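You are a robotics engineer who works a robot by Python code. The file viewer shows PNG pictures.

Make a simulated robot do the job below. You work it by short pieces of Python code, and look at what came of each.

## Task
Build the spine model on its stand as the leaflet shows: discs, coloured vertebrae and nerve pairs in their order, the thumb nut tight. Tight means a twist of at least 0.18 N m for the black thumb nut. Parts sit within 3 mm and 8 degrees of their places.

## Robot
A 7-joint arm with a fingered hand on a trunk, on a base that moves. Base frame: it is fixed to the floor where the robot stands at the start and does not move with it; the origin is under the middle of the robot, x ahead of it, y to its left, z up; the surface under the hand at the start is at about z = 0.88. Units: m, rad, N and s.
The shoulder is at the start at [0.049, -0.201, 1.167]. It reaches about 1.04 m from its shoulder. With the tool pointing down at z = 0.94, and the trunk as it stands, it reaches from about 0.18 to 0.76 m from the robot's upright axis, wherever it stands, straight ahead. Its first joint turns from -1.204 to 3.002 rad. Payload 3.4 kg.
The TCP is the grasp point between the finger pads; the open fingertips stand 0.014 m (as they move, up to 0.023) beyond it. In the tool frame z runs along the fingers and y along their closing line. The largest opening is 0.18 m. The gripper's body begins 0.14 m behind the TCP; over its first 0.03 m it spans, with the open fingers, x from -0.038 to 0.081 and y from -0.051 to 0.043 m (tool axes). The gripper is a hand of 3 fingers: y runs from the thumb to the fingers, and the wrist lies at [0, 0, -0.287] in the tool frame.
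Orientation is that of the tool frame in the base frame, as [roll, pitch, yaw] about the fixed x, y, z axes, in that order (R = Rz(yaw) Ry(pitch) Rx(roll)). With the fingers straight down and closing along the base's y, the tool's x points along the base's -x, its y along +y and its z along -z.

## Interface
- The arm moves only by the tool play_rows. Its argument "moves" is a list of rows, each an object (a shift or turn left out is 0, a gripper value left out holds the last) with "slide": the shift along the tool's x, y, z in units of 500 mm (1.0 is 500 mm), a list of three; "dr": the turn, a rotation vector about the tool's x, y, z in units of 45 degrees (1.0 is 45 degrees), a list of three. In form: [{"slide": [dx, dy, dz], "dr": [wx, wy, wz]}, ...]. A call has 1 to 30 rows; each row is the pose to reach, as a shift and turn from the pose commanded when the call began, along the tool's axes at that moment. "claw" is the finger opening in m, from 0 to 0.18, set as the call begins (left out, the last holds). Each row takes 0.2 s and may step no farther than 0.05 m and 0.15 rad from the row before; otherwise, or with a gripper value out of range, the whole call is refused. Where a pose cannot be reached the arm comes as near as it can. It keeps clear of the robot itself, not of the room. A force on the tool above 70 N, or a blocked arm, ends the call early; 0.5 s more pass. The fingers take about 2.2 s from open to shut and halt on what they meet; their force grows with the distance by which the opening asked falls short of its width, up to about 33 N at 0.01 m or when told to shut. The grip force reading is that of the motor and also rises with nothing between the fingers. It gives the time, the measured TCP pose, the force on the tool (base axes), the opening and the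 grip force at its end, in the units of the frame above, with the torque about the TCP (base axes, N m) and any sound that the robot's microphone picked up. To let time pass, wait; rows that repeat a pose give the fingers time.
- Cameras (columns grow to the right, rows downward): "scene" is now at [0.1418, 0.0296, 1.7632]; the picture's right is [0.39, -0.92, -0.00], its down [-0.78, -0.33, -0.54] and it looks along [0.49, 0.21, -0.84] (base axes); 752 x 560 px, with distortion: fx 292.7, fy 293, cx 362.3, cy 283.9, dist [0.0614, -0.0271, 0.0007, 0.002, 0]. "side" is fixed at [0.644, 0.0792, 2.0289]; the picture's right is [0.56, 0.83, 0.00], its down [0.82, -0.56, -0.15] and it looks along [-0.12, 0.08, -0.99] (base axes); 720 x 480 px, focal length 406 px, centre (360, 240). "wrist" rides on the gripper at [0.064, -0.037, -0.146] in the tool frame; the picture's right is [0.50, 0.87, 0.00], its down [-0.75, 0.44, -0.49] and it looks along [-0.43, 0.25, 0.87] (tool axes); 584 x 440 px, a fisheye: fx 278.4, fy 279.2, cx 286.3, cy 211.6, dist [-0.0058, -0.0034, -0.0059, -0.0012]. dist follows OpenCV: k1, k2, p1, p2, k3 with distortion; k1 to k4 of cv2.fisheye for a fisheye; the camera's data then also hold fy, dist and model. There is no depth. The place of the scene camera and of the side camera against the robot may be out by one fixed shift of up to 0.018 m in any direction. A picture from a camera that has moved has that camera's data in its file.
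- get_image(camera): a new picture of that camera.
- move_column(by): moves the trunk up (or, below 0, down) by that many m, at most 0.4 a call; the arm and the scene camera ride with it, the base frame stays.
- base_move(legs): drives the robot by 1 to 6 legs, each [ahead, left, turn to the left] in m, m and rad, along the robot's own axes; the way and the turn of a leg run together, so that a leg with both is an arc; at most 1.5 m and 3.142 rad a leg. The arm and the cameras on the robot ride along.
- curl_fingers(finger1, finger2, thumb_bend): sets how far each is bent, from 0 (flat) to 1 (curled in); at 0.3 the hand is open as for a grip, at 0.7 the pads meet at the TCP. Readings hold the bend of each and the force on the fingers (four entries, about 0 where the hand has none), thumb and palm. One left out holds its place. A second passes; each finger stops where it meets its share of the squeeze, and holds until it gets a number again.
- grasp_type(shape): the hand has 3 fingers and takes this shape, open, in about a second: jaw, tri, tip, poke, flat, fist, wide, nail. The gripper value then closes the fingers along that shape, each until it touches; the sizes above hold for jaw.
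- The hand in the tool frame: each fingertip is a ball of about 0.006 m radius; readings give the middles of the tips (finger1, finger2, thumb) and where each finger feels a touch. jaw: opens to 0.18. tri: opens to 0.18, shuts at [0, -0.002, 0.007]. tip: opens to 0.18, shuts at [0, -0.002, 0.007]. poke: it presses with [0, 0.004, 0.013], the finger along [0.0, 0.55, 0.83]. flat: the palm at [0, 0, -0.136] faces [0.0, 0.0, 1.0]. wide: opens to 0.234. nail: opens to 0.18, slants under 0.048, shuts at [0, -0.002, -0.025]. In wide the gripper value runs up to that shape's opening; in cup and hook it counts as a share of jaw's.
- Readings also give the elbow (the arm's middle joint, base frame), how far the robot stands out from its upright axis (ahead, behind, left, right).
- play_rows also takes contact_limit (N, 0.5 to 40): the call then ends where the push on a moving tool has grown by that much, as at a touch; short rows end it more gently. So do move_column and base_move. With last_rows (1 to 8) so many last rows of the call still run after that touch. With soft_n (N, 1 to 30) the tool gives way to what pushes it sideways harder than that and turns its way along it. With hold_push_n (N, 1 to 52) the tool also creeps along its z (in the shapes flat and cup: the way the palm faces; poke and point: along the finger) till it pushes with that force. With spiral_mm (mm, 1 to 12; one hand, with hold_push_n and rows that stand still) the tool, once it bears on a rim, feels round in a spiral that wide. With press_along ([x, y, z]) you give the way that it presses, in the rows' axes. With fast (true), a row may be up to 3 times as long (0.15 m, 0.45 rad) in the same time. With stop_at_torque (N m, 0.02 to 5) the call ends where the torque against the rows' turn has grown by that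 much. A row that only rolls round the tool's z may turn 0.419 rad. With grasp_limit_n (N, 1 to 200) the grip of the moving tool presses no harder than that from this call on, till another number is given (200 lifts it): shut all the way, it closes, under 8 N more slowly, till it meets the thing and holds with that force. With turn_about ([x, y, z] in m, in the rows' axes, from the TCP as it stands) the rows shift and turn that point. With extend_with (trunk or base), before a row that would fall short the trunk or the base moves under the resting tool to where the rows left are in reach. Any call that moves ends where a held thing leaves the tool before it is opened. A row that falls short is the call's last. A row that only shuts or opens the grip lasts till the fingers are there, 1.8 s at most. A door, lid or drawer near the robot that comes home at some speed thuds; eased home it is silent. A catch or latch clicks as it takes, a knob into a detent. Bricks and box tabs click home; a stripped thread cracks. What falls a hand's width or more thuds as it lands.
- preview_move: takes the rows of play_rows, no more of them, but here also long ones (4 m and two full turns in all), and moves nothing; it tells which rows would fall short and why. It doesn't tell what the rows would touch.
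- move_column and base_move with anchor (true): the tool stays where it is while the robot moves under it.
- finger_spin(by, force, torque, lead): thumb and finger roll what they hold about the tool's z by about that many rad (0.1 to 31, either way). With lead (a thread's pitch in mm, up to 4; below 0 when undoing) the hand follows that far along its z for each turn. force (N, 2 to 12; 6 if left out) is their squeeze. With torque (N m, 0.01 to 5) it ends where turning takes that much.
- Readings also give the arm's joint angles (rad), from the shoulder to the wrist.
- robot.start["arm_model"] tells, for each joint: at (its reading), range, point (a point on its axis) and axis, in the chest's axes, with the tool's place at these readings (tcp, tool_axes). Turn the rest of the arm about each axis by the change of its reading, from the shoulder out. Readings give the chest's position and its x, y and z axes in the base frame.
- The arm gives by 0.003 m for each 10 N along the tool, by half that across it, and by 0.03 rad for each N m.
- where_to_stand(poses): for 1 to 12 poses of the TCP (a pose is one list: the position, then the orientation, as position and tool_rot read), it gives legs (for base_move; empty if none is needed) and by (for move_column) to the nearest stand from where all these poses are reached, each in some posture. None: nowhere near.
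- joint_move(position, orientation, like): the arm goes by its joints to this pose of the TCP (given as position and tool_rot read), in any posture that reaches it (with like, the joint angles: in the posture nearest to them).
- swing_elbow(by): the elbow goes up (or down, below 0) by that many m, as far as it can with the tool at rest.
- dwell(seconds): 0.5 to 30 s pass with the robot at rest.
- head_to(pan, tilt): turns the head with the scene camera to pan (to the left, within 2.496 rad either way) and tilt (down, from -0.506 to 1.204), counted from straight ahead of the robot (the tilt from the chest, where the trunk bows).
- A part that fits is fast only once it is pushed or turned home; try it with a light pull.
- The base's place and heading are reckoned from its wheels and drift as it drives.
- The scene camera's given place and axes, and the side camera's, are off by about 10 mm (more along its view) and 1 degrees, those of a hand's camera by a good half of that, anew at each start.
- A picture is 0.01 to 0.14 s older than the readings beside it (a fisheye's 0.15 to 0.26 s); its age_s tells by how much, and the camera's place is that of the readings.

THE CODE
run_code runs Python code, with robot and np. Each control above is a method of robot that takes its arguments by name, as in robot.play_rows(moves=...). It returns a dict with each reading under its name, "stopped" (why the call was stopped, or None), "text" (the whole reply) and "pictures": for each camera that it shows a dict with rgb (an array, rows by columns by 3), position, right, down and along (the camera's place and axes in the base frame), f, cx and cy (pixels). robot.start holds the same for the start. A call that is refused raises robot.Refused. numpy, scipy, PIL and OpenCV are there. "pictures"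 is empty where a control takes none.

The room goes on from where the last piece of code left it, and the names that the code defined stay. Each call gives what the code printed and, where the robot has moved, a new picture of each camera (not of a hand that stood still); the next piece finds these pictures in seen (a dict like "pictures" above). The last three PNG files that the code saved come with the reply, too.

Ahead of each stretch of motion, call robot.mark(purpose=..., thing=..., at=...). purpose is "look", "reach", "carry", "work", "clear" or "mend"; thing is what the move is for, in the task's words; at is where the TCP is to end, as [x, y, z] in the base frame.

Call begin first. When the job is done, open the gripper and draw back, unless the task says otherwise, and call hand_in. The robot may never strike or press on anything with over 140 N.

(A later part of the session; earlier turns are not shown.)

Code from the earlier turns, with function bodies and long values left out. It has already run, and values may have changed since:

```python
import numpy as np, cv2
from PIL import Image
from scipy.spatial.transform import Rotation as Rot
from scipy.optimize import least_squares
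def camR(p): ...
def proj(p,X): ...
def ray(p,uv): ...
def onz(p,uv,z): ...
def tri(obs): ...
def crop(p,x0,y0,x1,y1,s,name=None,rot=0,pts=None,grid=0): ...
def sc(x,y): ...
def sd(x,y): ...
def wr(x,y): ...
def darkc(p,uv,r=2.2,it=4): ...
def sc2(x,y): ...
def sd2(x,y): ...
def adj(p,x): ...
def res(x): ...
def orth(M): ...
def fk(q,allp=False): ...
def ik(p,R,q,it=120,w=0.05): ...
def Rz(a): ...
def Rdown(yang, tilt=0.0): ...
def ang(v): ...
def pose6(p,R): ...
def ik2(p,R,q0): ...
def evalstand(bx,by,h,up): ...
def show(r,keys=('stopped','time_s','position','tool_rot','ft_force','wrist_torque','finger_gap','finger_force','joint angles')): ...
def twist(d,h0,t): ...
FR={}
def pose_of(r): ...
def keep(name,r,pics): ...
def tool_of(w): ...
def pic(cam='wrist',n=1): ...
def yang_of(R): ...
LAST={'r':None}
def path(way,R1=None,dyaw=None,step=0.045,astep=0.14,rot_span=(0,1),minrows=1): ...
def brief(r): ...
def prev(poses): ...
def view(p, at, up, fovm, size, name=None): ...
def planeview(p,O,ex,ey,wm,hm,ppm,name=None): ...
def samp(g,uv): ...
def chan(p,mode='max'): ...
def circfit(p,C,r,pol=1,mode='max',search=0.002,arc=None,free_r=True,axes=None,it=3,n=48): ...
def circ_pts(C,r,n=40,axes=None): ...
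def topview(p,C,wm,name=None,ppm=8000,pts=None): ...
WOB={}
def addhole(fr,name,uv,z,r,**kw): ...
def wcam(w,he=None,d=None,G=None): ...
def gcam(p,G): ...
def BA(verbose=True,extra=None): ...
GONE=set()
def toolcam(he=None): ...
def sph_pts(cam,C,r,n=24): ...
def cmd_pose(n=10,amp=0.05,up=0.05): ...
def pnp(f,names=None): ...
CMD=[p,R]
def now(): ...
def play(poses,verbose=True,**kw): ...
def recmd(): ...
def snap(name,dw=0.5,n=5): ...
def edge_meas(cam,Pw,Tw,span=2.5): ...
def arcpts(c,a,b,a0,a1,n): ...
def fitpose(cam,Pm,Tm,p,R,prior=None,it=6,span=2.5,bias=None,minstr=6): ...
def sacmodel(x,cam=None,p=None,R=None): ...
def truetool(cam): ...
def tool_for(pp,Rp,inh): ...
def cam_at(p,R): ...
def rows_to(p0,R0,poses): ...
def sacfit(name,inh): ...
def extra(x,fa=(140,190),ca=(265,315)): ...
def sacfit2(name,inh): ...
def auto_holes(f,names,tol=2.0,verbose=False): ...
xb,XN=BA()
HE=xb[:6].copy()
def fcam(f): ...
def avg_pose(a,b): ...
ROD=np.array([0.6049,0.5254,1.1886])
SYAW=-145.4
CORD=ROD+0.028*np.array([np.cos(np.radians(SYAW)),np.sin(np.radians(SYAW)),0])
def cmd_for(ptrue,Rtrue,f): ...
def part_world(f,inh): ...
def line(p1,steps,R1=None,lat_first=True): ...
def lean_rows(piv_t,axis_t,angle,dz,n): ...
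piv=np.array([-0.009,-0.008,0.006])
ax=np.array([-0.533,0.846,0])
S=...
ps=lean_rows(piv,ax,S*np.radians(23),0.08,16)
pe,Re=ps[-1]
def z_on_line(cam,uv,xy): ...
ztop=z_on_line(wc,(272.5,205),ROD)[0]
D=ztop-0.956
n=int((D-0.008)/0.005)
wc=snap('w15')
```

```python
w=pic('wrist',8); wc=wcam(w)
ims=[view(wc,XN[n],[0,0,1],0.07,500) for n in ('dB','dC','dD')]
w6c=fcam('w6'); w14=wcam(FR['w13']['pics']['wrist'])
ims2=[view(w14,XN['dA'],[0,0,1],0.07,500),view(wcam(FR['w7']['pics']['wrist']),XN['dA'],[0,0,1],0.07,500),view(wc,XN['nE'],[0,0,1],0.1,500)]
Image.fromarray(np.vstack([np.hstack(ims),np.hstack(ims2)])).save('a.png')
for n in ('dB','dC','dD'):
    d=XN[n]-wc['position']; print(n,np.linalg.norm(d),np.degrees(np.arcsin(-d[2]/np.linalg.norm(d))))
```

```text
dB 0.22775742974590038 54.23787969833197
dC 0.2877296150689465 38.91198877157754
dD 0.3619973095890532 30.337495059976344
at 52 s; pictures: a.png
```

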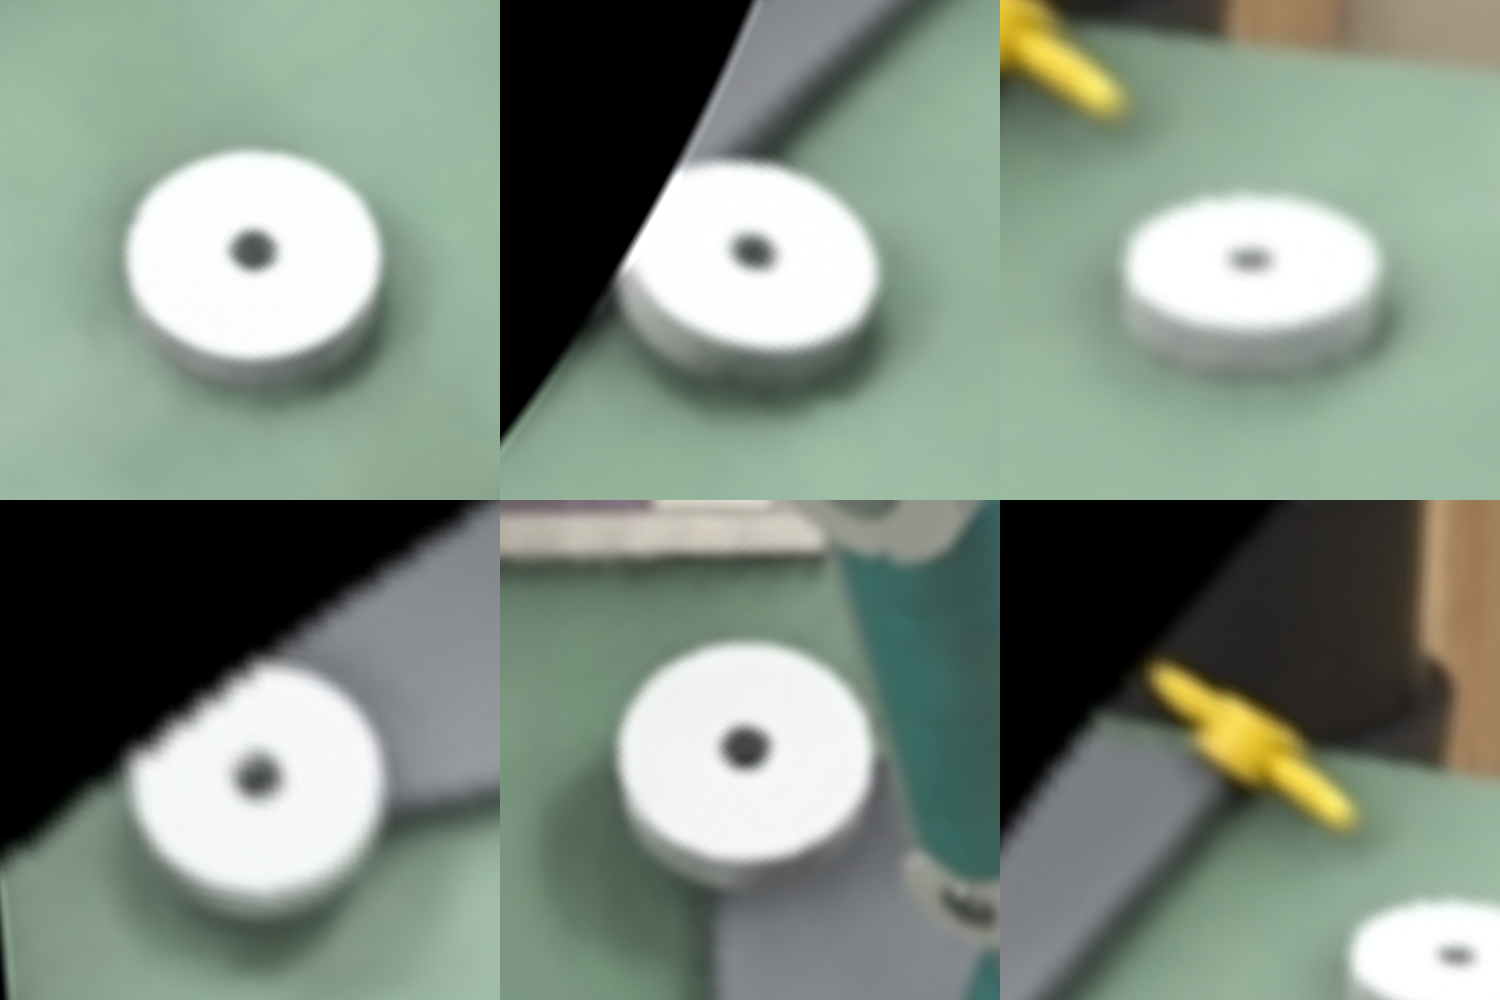

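```python
p0,R0=now(); dB=XN['dB'].copy()
hov=np.array([dB[0],dB[1],0.965])
ps=[now()]+path([p0+[0,-0.03,0.035],p0+[-0.01,-0.11,0.05],hov],Rdown(-145),step=0.035,rot_span=(0.4,1))
print(len(ps),prev(ps))
def rodclear(ps):
    out=[]
    for p,R in ps:
        m=9
        for Pt,rr in ((ROD,0.003),(CORD,0.005)):
            Z=np.array([R.T@(np.array([Pt[0],Pt[1],z])-p) for z in np.arange(0.9,Pt[2],0.005)])
            Z=Z[Z[:,2]<-0.13]
            if len(Z): m=min(m,(np.hypot(Z[:,0],Z[:,1])-rr-0.045).min(),(np.linalg.norm(Z-[0.07,-0.04,-0.155],axis=1)-0.03-rr).min())
        out.append(round(float(m),3))
    return out
print(rodclear(ps))
robot.mark(purpose='clear',thing='sacrum',at=list(ps[4][0]))
r=play(ps,claw=0.085)
robot.mark(purpose='reach',thing='disc',at=[dB[0],dB[1],0.894])
r=robot.grasp_type(shape='nail'); LAST['r']=r; brief(r); print(r['fingertips'])
wc=snap('w16',dw=0)
```

```text
8 every row is in reach
fingertips at the last pose, as now bent (base frame): [[0.56, 0.336, 0.958], [0.535, 0.371, 0.958], [0.58, 0.375, 0.958]]
[0.004, 0.014, 0.04, 0.069, 0.08, 0.09, 0.097, 0.102]
t 55.0 stop: None | p [0.5572 0.3574 0.9654] yang -144.9 z [-0.0027 -0.0007 -1.    ] F [-1.1, -0.7, 0.2] M [0.02, -0.04, -0.02] gap 0.0842 ff 0.2 [0.1, 0.1, 0.0, 0.0, 0.0, 0.0] q [-0.319, 1.62, 0.283, 2.187, 1.571, -1.496, -1.937]
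t 55.9 stop: None | p [0.5575 0.3575 0.9655] yang -144.9 z [-0.0027 -0.0007 -1.    ] F [-1.1, -0.8, -0.1] M [-0.01, 0.01, -0.02] gap 0.1777 ff 0.1 [0.0, 0.0, 0.0, 0.1, 0.1, 0.0] q [-0.319, 1.62, 0.283, 2.185, 1.571, -1.496, -1.937]
[[0.0824, 0.0481, 0.0078], [-0.0832, 0.0495, 0.0074], [0.0009, -0.0968, 0.0066]]
w16 cam-cmd [-2.3088 -0.4416 -0.0867] [0.3296 4.4751 1.1199] read-cmd [-0.2654 -2.3485  0.5   ] []
at 56 s; pictures: scene, wrist, side
```

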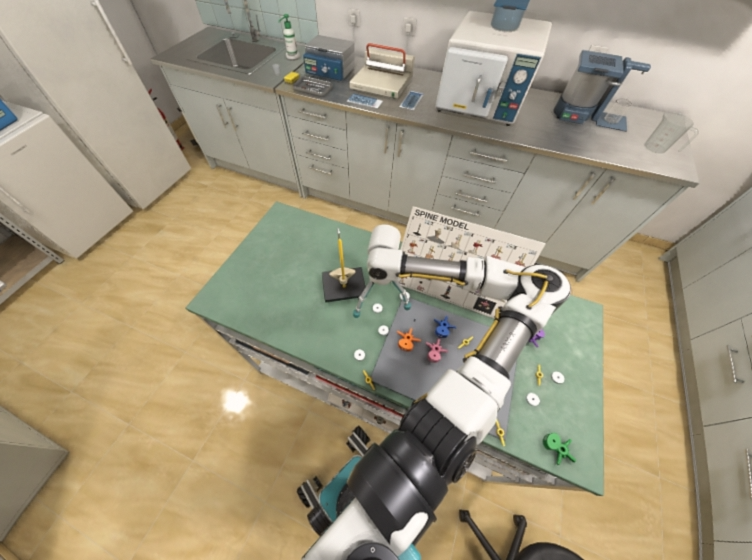

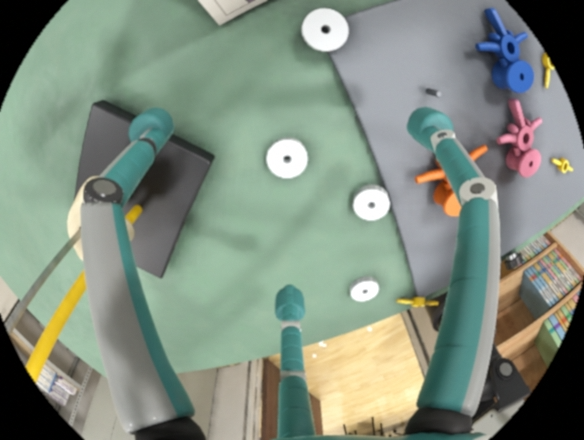

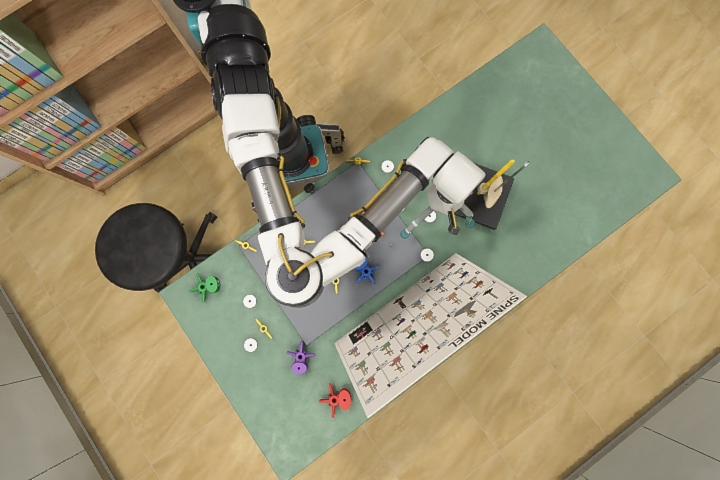

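```python
def locate(f,names,quiet=False):
    auto_holes(f,names,tol=6)
    w=FR[f]['pics']['wrist']; ns=[n for (ff,n) in WOB if ff==f and n in names]
    so=least_squares(lambda d:np.r_[(proj(wcam(w,HE,d),np.array([XN[n] for n in ns]))-np.array([WOB[f,n] for n in ns])).ravel()/0.15,d[:3]/0.003,d[3:]/0.005],np.zeros(6),x_scale=1e-3,loss='soft_l1')
    p,R=tool_of(w); p=p+so.x[:3]; R=Rot.from_rotvec(so.x[3:]).as_matrix()@R; FR[f]['true']=(p,R)
    pc,Rc=FR[f]['cmd']
    print(f,len(ns),'true-cam',so.x*1e3,'true-cmd',(p-pc)*1e3,Rot.from_matrix(R@Rc.T).as_rotvec()*1e3,'true-read',(p-FR[f]['r']['position'])*1e3,'rms',np.sqrt(np.mean(so.fun[:-6]**2))*0.15)
    return wcam(w,HE,so.x)
for f in ('w10','w11','w12','w16'):
    c=locate(f,['dA','dB','dC','or_r','pk_r','bl_r']+(['dD'] if f=='w16' else []))
c=locate('w13',['dA','dB','dC','dD'])
```

```text
w10 6 true-cam [ 0.2184 -0.0401  0.9848  1.6636  2.6482  0.3491] true-cmd [0.1988 0.1497 0.4082] [4.4822 1.108  0.279 ] true-read [-0.0603  0.0333  0.9167] rms 0.10684680729525843
w11 6 true-cam [ 0.4858  1.1364 -0.2612  1.8331 -0.2613 -2.7216] true-cmd [ 0.5687 -1.0314  0.7928] [-0.3154 -0.8714 -2.3562] true-read [ 1.0989 -1.8266  1.6012] rms 0.12084895992769051
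w12 6 true-cam [ 0.7533 -0.1074 -0.1129  0.5333 -0.3783 -3.3194] true-cmd [0.6046 0.1249 0.8548] [-0.9205 -1.1616 -1.3428] true-read [-0.4652 -1.5704  0.6633] rms 0.05049079766223224
w16 or_r skip [0.3951 8.8777] r 6.21 e 0.43
w16 6 true-cam [ 3.1545 -0.7271  0.4865  0.1251  5.1449 -1.3321] true-cmd [ 0.8457 -1.1687  0.3998] [ 0.4605  9.6197 -0.2128] true-read [ 1.1111  1.1797 -0.1002] rms 0.12526226397081483
w13 4 true-cam [ 1.2062 -1.8583  4.8125 -1.1231  2.0848  0.1428] true-cmd [ 0.916  -2.6009  5.5095] [-3.2784  2.5092 -2.4491] true-read [ 0.5689 -1.3245  4.5609] rms 0.03233632284973114
at 56 s; pictures: none, as the robot has not moved
```

```python
c=wcam(FR['w16']['pics']['wrist']); pt,Rt=tool_of(c0:=FR['w16']['pics']['wrist'])
C,rr,e=circfit(c,onz(c,WOB['w16','dB'],0.8875),0.018,pol=-1,mode='min'); print(C,rr,e,'rel tool',(C-pt)*1e3)
tgt=np.array([CMD[0][0]+C[0]-pt[0],CMD[0][1]+C[1]-pt[1],0.904]); print(tgt)
r=play(path([tgt],step=0.011),claw=0.048); print(r['fingertips'])
wc=snap('w17')
tc=toolcam(); pts=np.vstack([proj(tc,sph_pts(tc,t,0.006)) for t in LAST['r']['fingertips']])
crop(wc,190,110,390,290,6,'a.png',grid=10,pts=pts)
```

```text
[0.5556 0.3604 0.8875] 0.01770157820146428 0.1975390842444507 rel tool [  0.1339   0.9965 -77.4133]
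[0.5579 0.3608 0.904 ]
t 57.9 stop: None | p [0.5572 0.3603 0.904 ] yang -144.9 z [-0.0027 -0.0007 -1.    ] F [0.4, -0.1, 0.3] M [-0.01, -0.01, 0.03] gap 0.05 ff 0.1 [0.0, 0.2, 0.1, 0.0, 0.0, 0.0] q [-0.464, 1.7, 0.213, 2.166, 1.506, -1.276, -1.918]
[[0.0265, 0.0156, -0.0219], [-0.0268, 0.0165, -0.0198], [-0.0001, -0.0307, -0.0237]]
w17 cam-cmd [-0.6918 -0.5532 -0.399 ] [1.3911 5.2725 2.1574] read-cmd [-0.3993 -0.345  -0.3   ] ['mean force: [-0.01, 0.24, -0.17]']
at 58 s; pictures: scene, wrist, side, a.png
```

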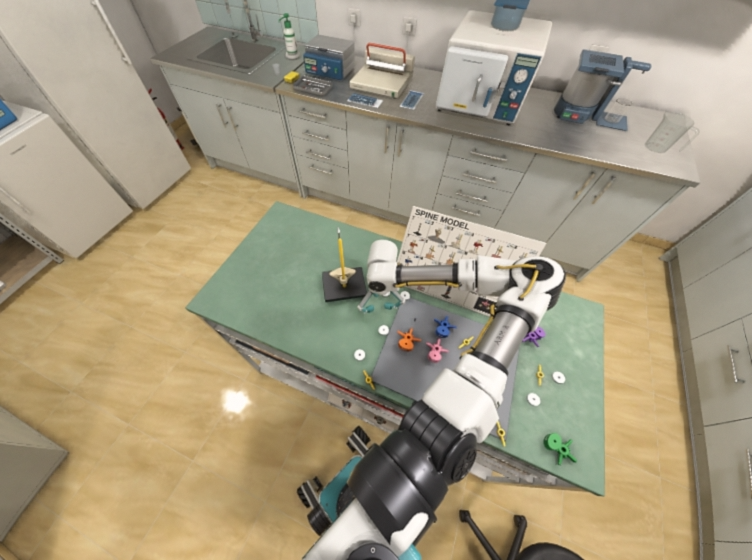

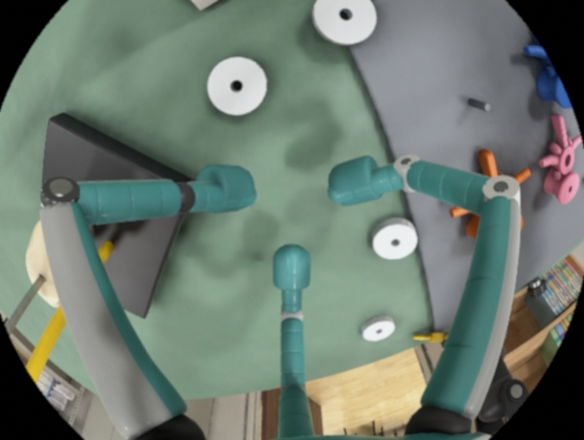

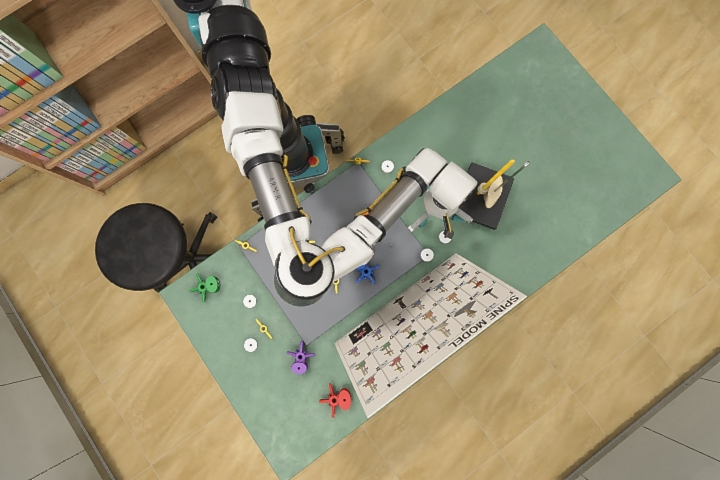

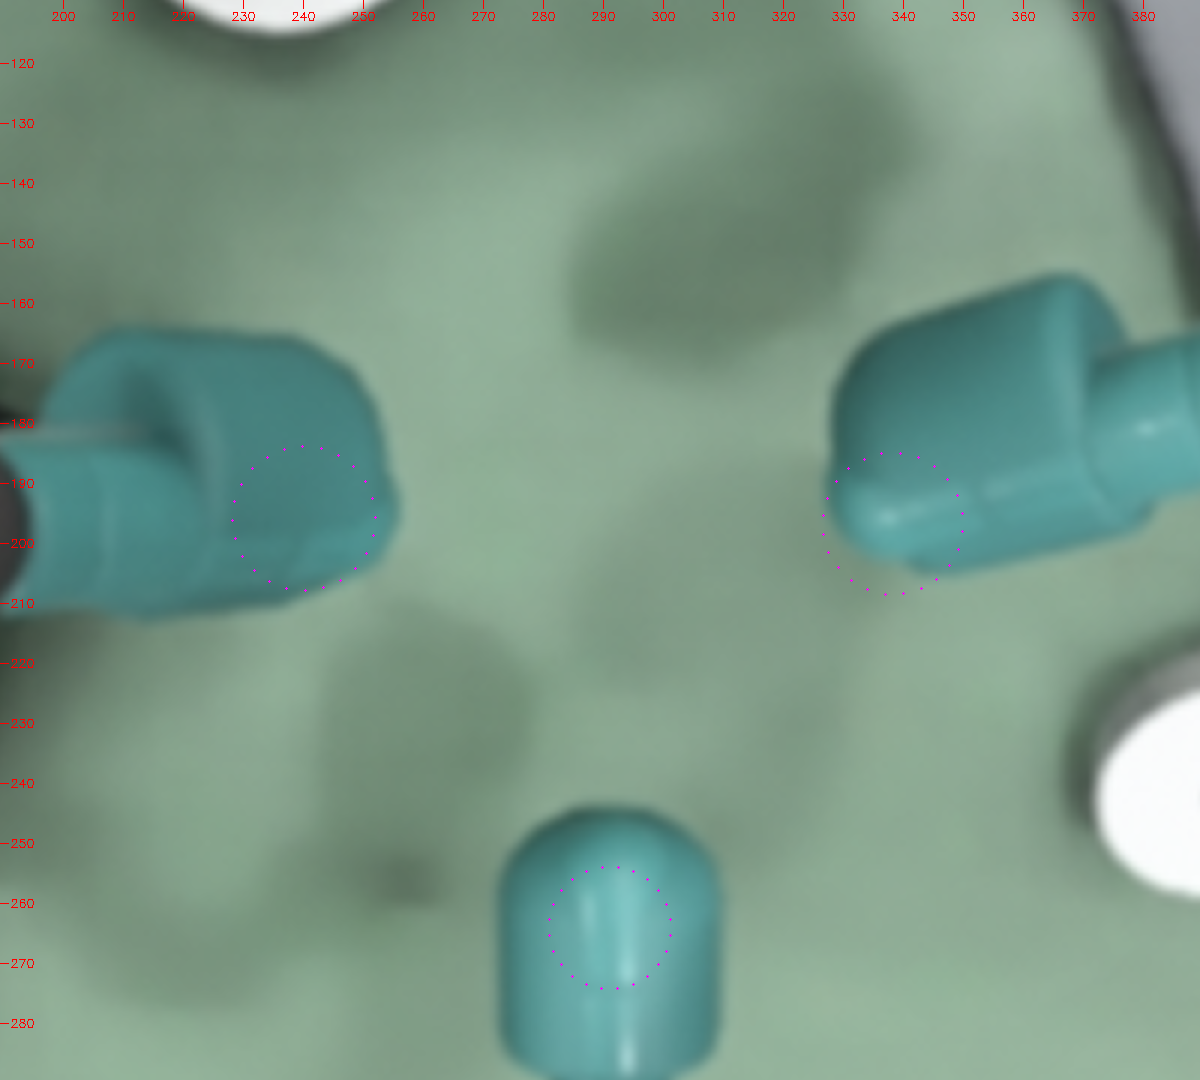

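```python
GONE|={'sac_r','sac_c'}
C,rr,e=circfit(wc,onz(wc,(237,86),0.8875),0.018,pol=-1,mode='min'); Ch,rh,eh=circfit(wc,C,0.0033); print(C,rr,e,Ch,rh,eh)
C2,rr,e=circfit(wc,XN['dA'],0.018,pol=-1,mode='min'); print('dA',C2,XN['dA'])
C3,rr,e=circfit(wc,XN['dC'],0.0033); print('dC',C3,XN['dC'])
print(LAST['r']['text'])
crop(seen['side'],380,150,540,290,7,'a.png')
```

```text
[0.6311 0.3606 0.8875] 0.017576205795184225 0.09277488359400998 [0.6311 0.3607 0.8875] 0.003265392797278484 0.07374427880603873
dA [0.6446 0.2873 0.8939] [0.6451 0.288  0.8939]
dC [0.4842 0.3047 0.8905] [0.4851 0.3052 0.8905]
time_s: 58.4
position: [0.5575, 0.3605, 0.9037]
tool_rot: [3.139, 0.001, -0.959]
ft_force: [0.0, 0.2, -0.5]
mean force: [-0.01, 0.24, -0.17]
wrist_torque: [-0.04, 0.01, 0.02]
finger_gap: 0.0466
finger_force: 0.0
shape: nail
bend: [0.64, 0.64, 0.48]
finger forces: [0.0, 0.0, 0.0, 0.0, 0.0, 0.0]
fingertips: [[0.0243, 0.0135, -0.0239], [-0.0256, 0.0151, -0.0238], [0.0005, -0.0301, -0.025]]
joint angles: [-0.466, 1.702, 0.213, 2.164, 1.506, -1.274, -1.918]
elbow: [0.547, 0.0089, 1.2982]
trunk travel left (down, up): [-0.374, 0.168]
robot x, y, heading: [-0.0264, 0.1518, 1.187]
stands out: [0.502, 0.285, 0.265, 0.666]
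chest position: [-0.0136, 0.1575, 1.2656]
chest axes: [[0.3751, 0.9266, -0.0271], [-0.9269, 0.3754, 0.006], [0.0157, 0.0228, 0.9996]]
head pan, tilt: [-0.723, 1.0]
at 58 s; pictures: a.png
```

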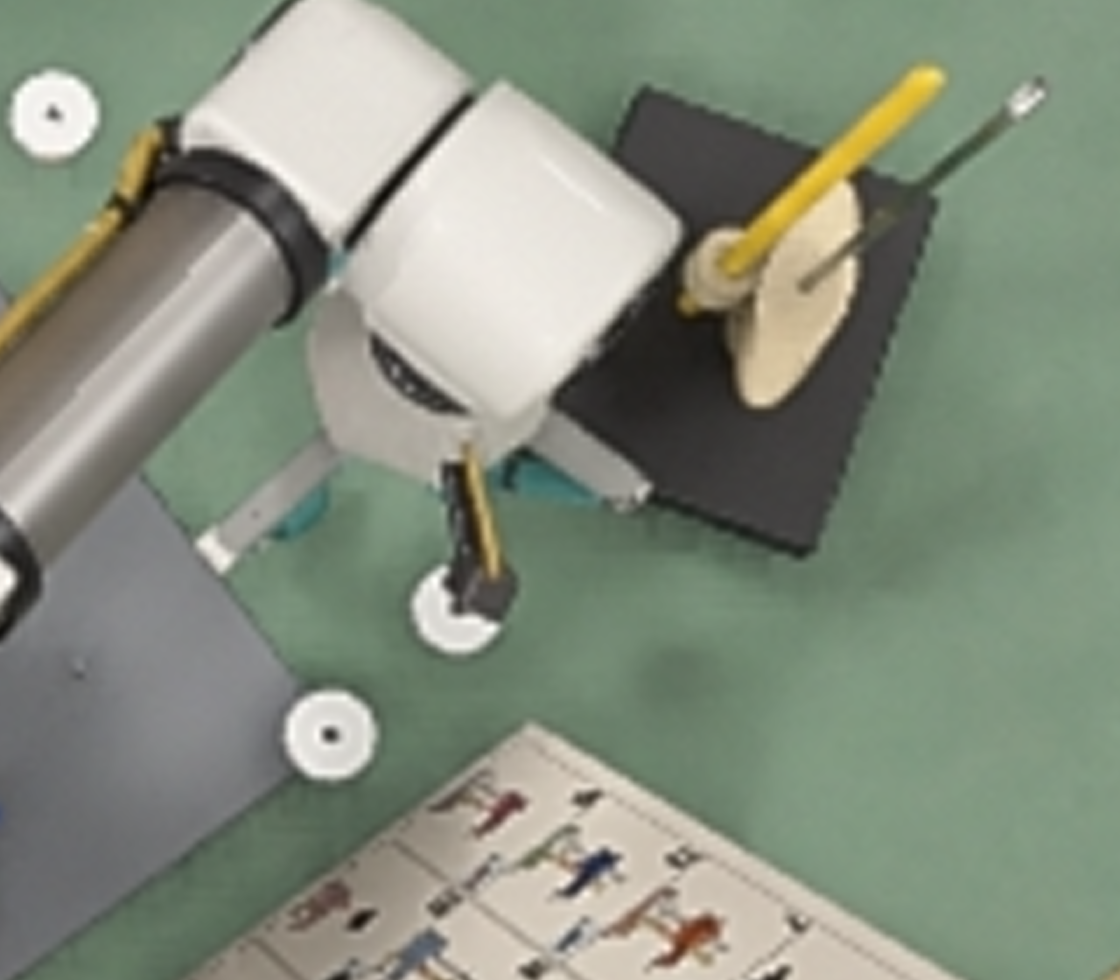

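```python
def inplane(uv,az):
    tc=toolcam(); d=ray(tc,uv)[0]; n=np.array([-np.sin(np.radians(az)),np.cos(np.radians(az)),0]); t=-(tc['position']@n)/(d@n); P=tc['position']+t*d
    return np.round([P@[np.cos(np.radians(az)),np.sin(np.radians(az)),0],P[2]],4)
print('nail f1')
for nm,uv in [('knuckle',(503,197)),('small joint',(405,174)),('pad back',(372,178)),('pad end',(330,185)),('low back',(367,155)),('low front',(335,165)),('base',(445,420))]: print(nm,inplane(uv,30))
print('nail thumb')
for nm,uv in [('knuckle',(62,200)),('small joint',(186,196)),('pad end',(255,190)),('low back',(212,164)),('low front',(243,168))]: print(nm,inplane(uv,-90))
print('jaw 0.039 f1')
for nm,uv in [('knuckle',(437,203)),('small joint',(372,177)),('low',(348,151))]: print(nm,inplane(uv,30))
crop(FR['w17']['pics']['wrist'],310,130,540,260,6,'a.png',grid=10)
```

```text
nail f1
knuckle [ 0.086  -0.0796]
small joint [ 0.0625 -0.0328]
pad back [ 0.0478 -0.0213]
pad end [ 0.0258 -0.0062]
low back [0.0539 0.0078]
low front [0.0334 0.0167]
base [ 0.0352 -0.1366]
nail thumb
knuckle [ 0.0902 -0.0848]
small joint [ 0.0529 -0.0466]
pad end [ 0.0229 -0.0096]
low back [ 0.051  -0.0044]
low front [0.0335 0.0113]
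jaw 0.039 f1
knuckle [ 0.0639 -0.0638]
small joint [ 0.0481 -0.0203]
low [0.0456 0.0282]
at 58 s; pictures: a.png
```

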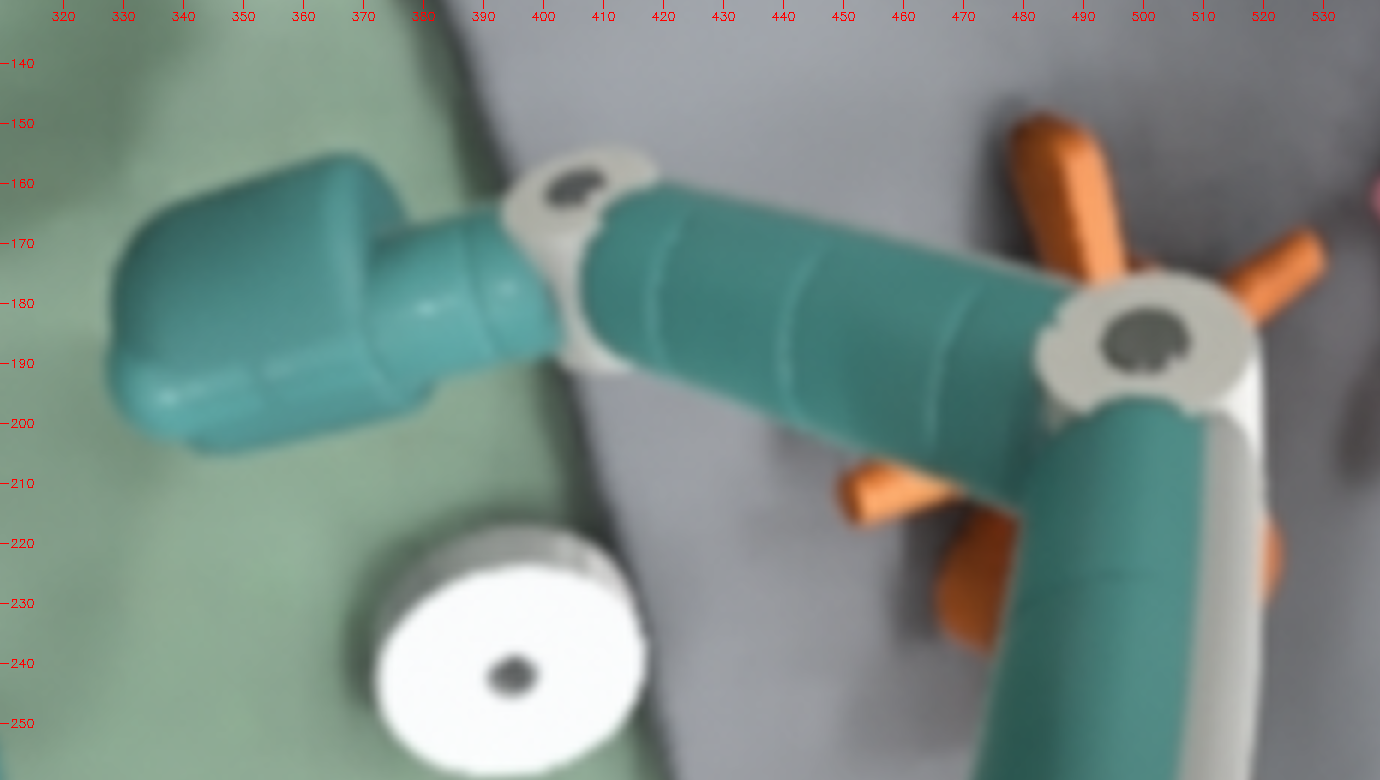

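```python
pt,Rt=tool_of(FR['w17']['pics']['wrist']); XN['dB']=C.copy(); GONE.add('dB')
for k in [k for k in WOB if k[1]=='dB']: del WOB[k]
tgt=CMD[0]+(C-pt); tgt[2]=0.886
robot.mark(purpose='mend',thing='disc',at=[tgt[0],tgt[1],0.865])
r=play(path([[tgt[0],tgt[1],0.906],tgt],step=0.025))
wc=snap('w18')
def disc_in_tool(f,ztop,uv=None):
    c=wcam(FR[f]['pics']['wrist']); pt,Rt=tool_of(FR[f]['pics']['wrist'])
    C0_=np.array([pt[0],pt[1],ztop]) if uv is None else onz(c,uv,ztop)
    u=darkc(c,proj(c,C0_)[0],9,it=6); Ch,rh,eh=circfit(c,onz(c,u,ztop),0.0033)
    print('hole',Ch,'r %.2f'%(rh*1e3),'rel',(Ch-pt)*1e3,'tool',Rt.T@(Ch-pt)*1e3); return Ch,Ch-pt
Ch,rel=disc_in_tool('w18',0.8875)
```

```text
t 59.8 stop: None | p [0.6312 0.3612 0.8859] yang -144.9 z [-0.0027 -0.0007 -1.    ] F [-0.4, -0.6, 0.0] M [0.01, -0.04, 0.0] gap 0.0479 ff 0.1 [0.0, 0.0, 0.0, 0.0, 0.0, 0.1] q [-0.585, 1.785, 0.237, 1.937, 1.602, -1.154, -2.119]
w18 cam-cmd [-2.0632  0.1402 -0.0166] [0.2115 7.0235 0.9845] read-cmd [-0.7517  0.1417 -0.3   ] ['mean force: [-0.11, -0.01, -0.27]']
hole [0.6302 0.3611 0.8875] r 3.36 rel [ 0.5169 -0.1632  1.5166] tool [ 0.4241 -0.3209 -1.5202]
at 60 s; pictures: scene, wrist, side
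```

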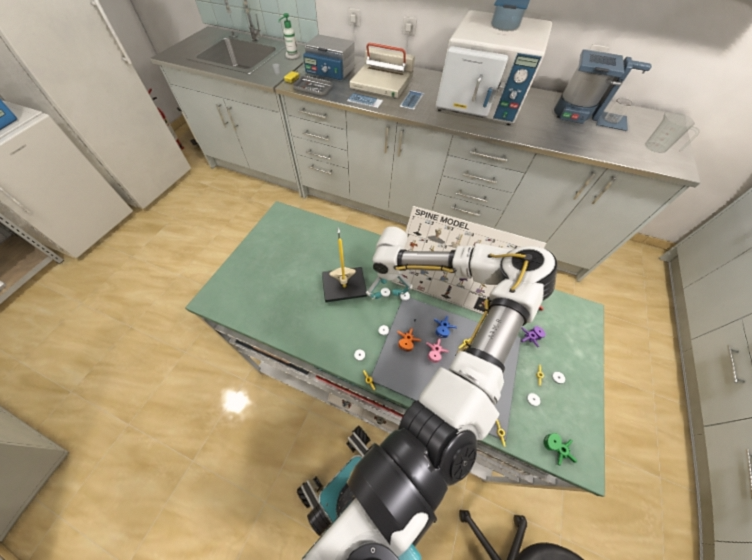

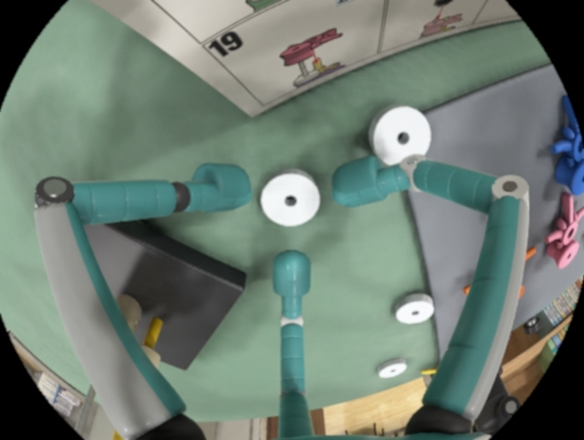

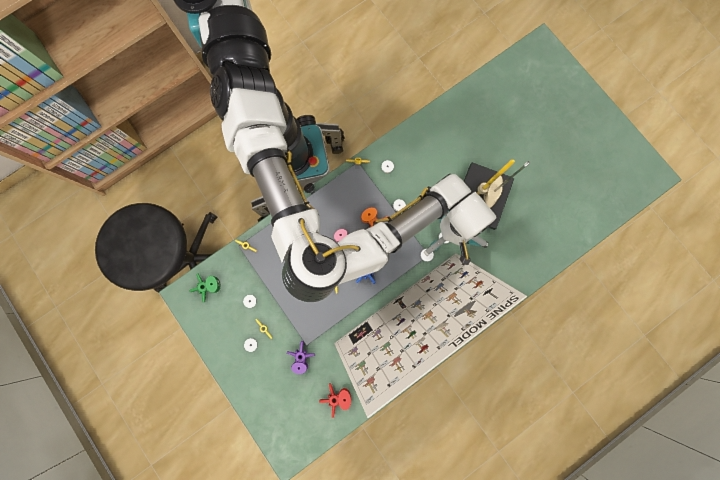

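```python
print(LAST['r']['fingertips'])
r=play(line(CMD[0],[0.002]*15),contact_limit=3); print(r['fingertips'])
wc=snap('w19',dw=0)
```

```text
[[0.0265, 0.0145, -0.0247], [-0.0261, 0.0153, -0.0241], [0.0002, -0.0306, -0.0246]]
t 63.4 stop: stopped in row 13: the force on the tool changed by as much as was asked; the commanded pose now lies on the row's line, as far along as the tool got | p [0.6319 0.3613 0.8646] yang -144.9 z [-0.0021 -0.0015 -1.    ] F [0.8, -0.3, 0.2] M [-0.03, 0.02, 0.01] gap 0.0482 ff 0.0 [0.7, 0.1, 0.0, 0.0, 0.0, 0.0] q [-0.658, 1.812, 0.243, 1.922, 1.597, -1.086, -2.112]
   > touch: [[0.0588, 0.0344, -0.0328], -, -]
   > stopped in row 13: the force on the tool changed by as much as was asked; the commanded pose now lies on the row's line, as far along as the tool got
   cmd now [0.6317 0.3614 0.8643] [-0.0013  0.0011 -1.    ] yang -144.97 24
[[0.0271, 0.0151, -0.0251], [-0.0261, 0.0153, -0.0241], [0.0002, -0.0306, -0.0246]]
w19 cam-cmd [-2.2297 -2.2676  1.2154] [-2.8437  3.3766  2.8453] read-cmd [ 0.2064 -0.1168  0.2562] []
at 63 s; pictures: scene, wrist, side
```

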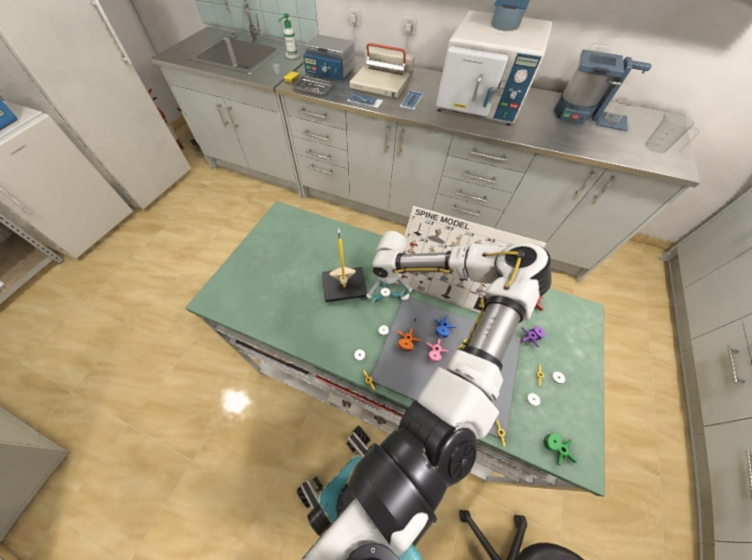

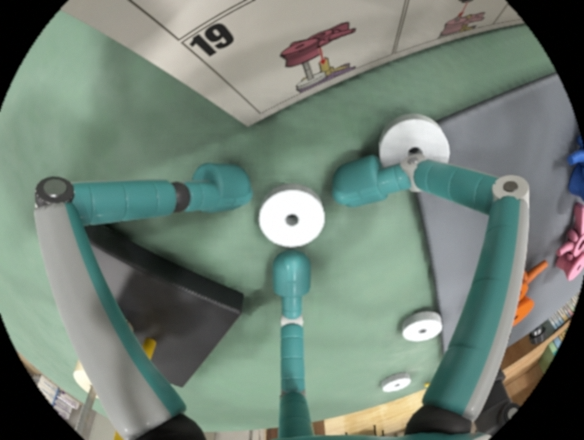

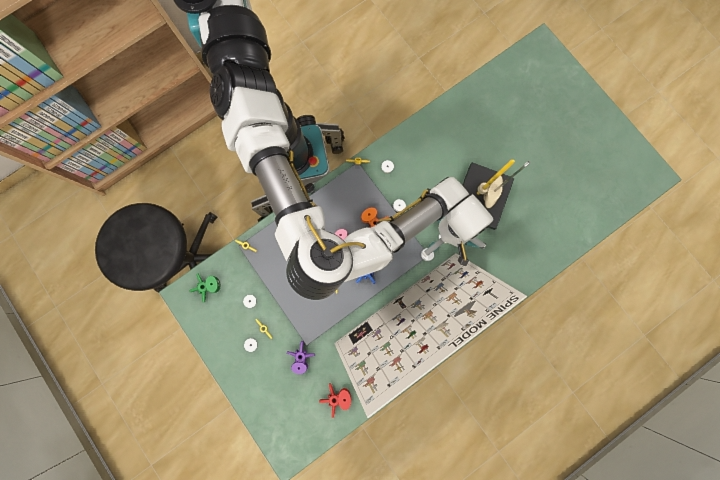

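```python
p0,R0=now(); Rn=Rdown(-113)
ps=[(p0+[0,0,0.003],R0)]+[(p0+[0,0,dz],Rdown(-145+32*f)) for f,dz in ((0.2,0.004),(0.45,0.004),(0.7,0.003),(0.9,0.002),(1,0.001))]
r=play(ps)
r=play([now()]*6,hold_push_n=3); print(r['fingertips'])
wc=snap('w20',dw=0)
```

```text
t 65.0 stop: None | p [0.6315 0.3618 0.8646] yang -113.1 z [-0.0036 -0.0034 -1.    ] F [0.6, 0.5, 0.2] M [0.03, 0.0, 0.0] gap 0.0482 ff 0.0 [0.1, 0.1, 0.1, 0.0, 0.0, 0.0] q [-0.66, 1.815, 0.243, 1.923, 1.597, -1.084, -2.663]
t 66.8 stop: None | p [0.6316 0.3618 0.8618] yang -113.3 z [ 0.0012 -0.0023 -1.    ] F [1.0, -0.6, 3.6] M [0.09, -0.04, -0.03] gap 0.048 ff 0.0 [0.1, 0.1, 0.0, 0.1, 3.2, 0.0] q [-0.672, 1.819, 0.244, 1.918, 1.595, -1.072, -2.662]
   > mean force: [0.43, 0.03, 2.09]
   > touch: [-, -, [0.0, -0.0302, -0.0185]]
   cmd now [0.6318 0.3611 0.8606] [-0.0009 -0.0011 -1.    ] yang -113.04 19
[[0.0268, 0.0149, -0.0239], [-0.0261, 0.0153, -0.0241], [0.0001, -0.0296, -0.0253]]
w20 cam-cmd [-1.2517  1.2809  0.4917] [ 1.7643  1.9886 -2.9949] read-cmd [-0.1667  0.7265  1.1814] ['mean force: [0.43, 0.03, 2.09]']
at 67 s; pictures: scene, wrist, side
```

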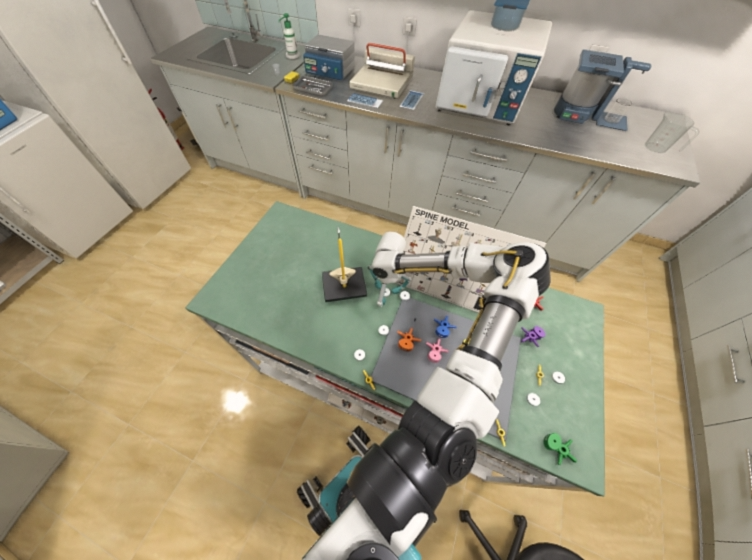

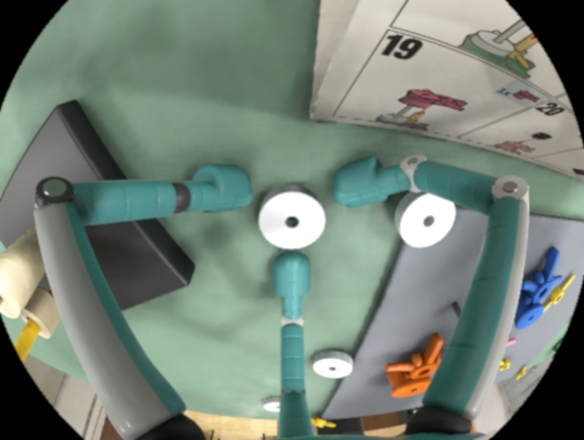

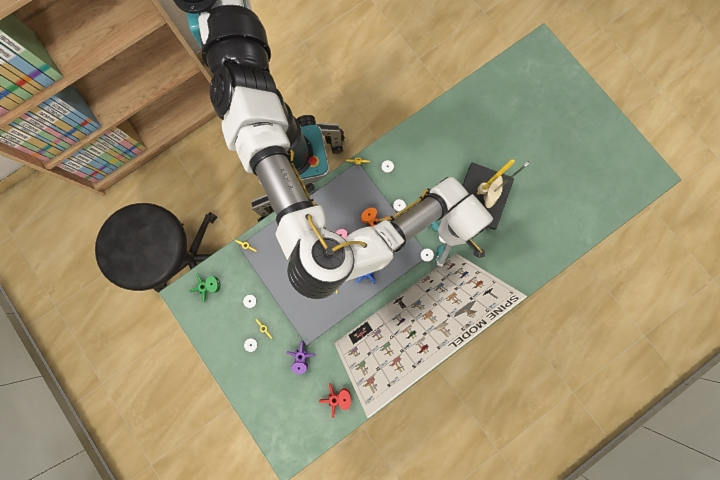

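```python
robot.mark(purpose='reach',thing='disc',at=list(CMD[0]))
r=play([now()]*2,claw=0.0,grasp_limit_n=5,hold_push_n=3); print(r['fingertips'])
wc=snap('w21',dw=0)
Ch,rel=disc_in_tool('w21',0.8875)
```

```text
t 67.8 stop: None | p [0.6313 0.3621 0.8616] yang -113.2 z [-0.0033 -0.0025 -1.    ] F [0.2, 1.3, 2.3] M [0.03, -0.06, -0.01] gap 0.0319 ff 5.2 [2.4, 2.4, 0.0, 0.0, 4.7, 0.0] q [-0.674, 1.82, 0.244, 1.918, 1.595, -1.07, -2.662]
   > mean force: [0.59, 0.97, 3.38]
   > touch: [[0.0166, 0.0075, -0.0247], [-0.0148, 0.0094, -0.0246], [0.0006, -0.018, -0.0222]]
   cmd now [0.6318 0.361  0.8612] [ 0.0001 -0.001  -1.    ] yang -112.94 19
[[0.0191, 0.0113, -0.025], [-0.0188, 0.011, -0.0245], [-0.0006, -0.0208, -0.0253]]
w21 cam-cmd [-1.5342  1.6684 -0.4729] [ 1.4851  3.6045 -4.0796] read-cmd [-0.4767  1.0875  0.3757] ['mean force: [0.59, 0.97, 3.38]']
hole [0.6319 0.362  0.8875] r 3.30 rel [ 1.7024 -0.7149 26.7485] tool [  1.7562   0.0115 -26.7546]
at 68 s; pictures: scene, wrist, side
```

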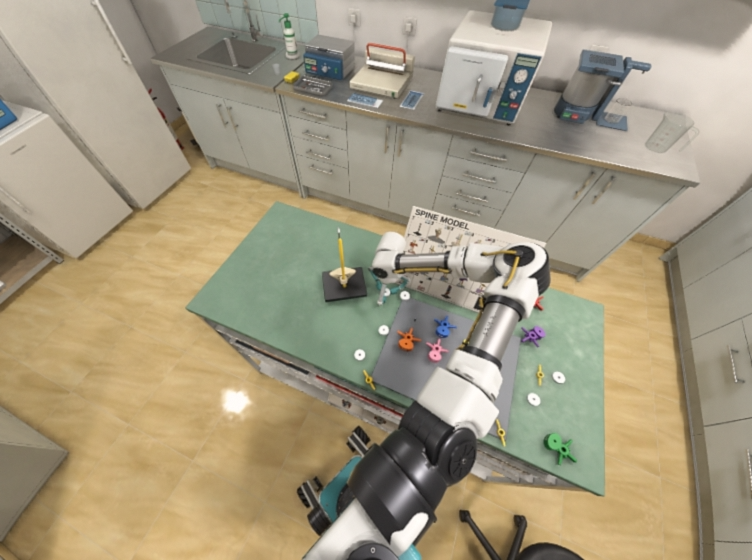

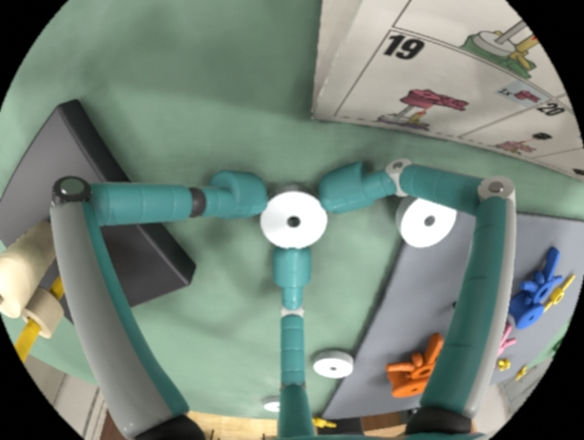

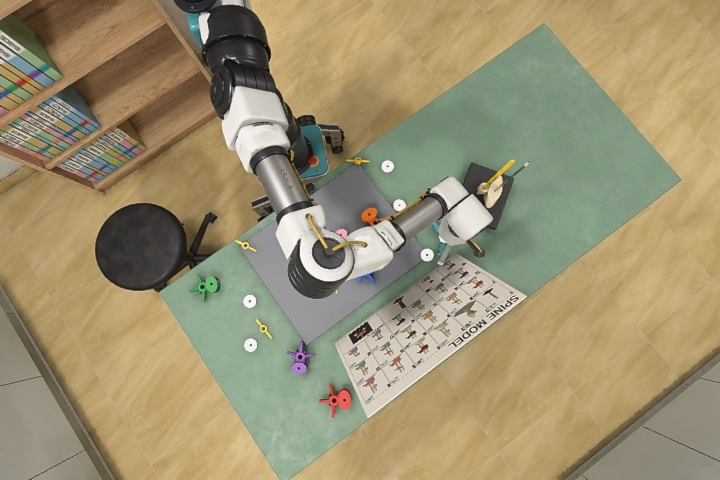

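```python
hin=np.array([0.0017,0.0,-0.0267]); Rs_=Rdown(SYAW)
hv=ROD+[0,0,0.055+0.0075]-Rs_@hin; p0,R0=now()
ps=[(p0+[0,0,z],R0) for z in (0.006,0.014,0.026)]
CMDs=now(); CMD[0]=ps[-1][0]; ps+=path([[p0[0]-0.01,p0[1],1.15],[p0[0]-0.015,p0[1]+0.05,hv[2]+0.005],hv],Rs_,step=0.04); CMD[0]=CMDs[0]
print(len(ps),prev(ps))
robot.mark(purpose='carry',thing='disc',at=[hv[0],hv[1],0.95])
r=play(ps); print(r['fingertips'])
wc=snap('w22')
crop(wc,220,110,370,270,7,'a.png',grid=10,pts=proj(wc,[ROD,CORD]))
```

```text
16 every row is in reach
fingertips at the last pose, as now bent (base frame): [[0.606, 0.505, 1.249], [0.584, 0.536, 1.249], [0.621, 0.539, 1.249]]
t 71.6 stop: None | p [0.6046 0.5265 1.2241] yang -145.5 z [-0.0011  0.0005 -1.    ] F [0.6, 0.1, -0.3] M [0.02, -0.01, -0.01] gap 0.0318 ff 4.8 [3.7, 2.8, 0.1, 0.0, 3.3, 0.1] q [-0.574, 2.384, 0.646, 1.375, 2.22, -1.58, -2.258]
   > touch: [[0.0165, 0.0085, -0.0249], [-0.0142, 0.0089, -0.0248], [0.0002, -0.0169, -0.0258]]
[[0.0199, 0.0113, -0.0252], [-0.0182, 0.0113, -0.0243], [0.0, -0.0215, -0.0263]]
w22 cam-cmd [-0.3937 -0.085  -0.0083] [ 3.3086  1.2721 -1.8766] read-cmd [ 0.2653 -0.1993 -1.1   ] ['mean force: [0.15, -0.01, -0.19]']
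at 72 s; pictures: scene, wrist, side, a.png
```

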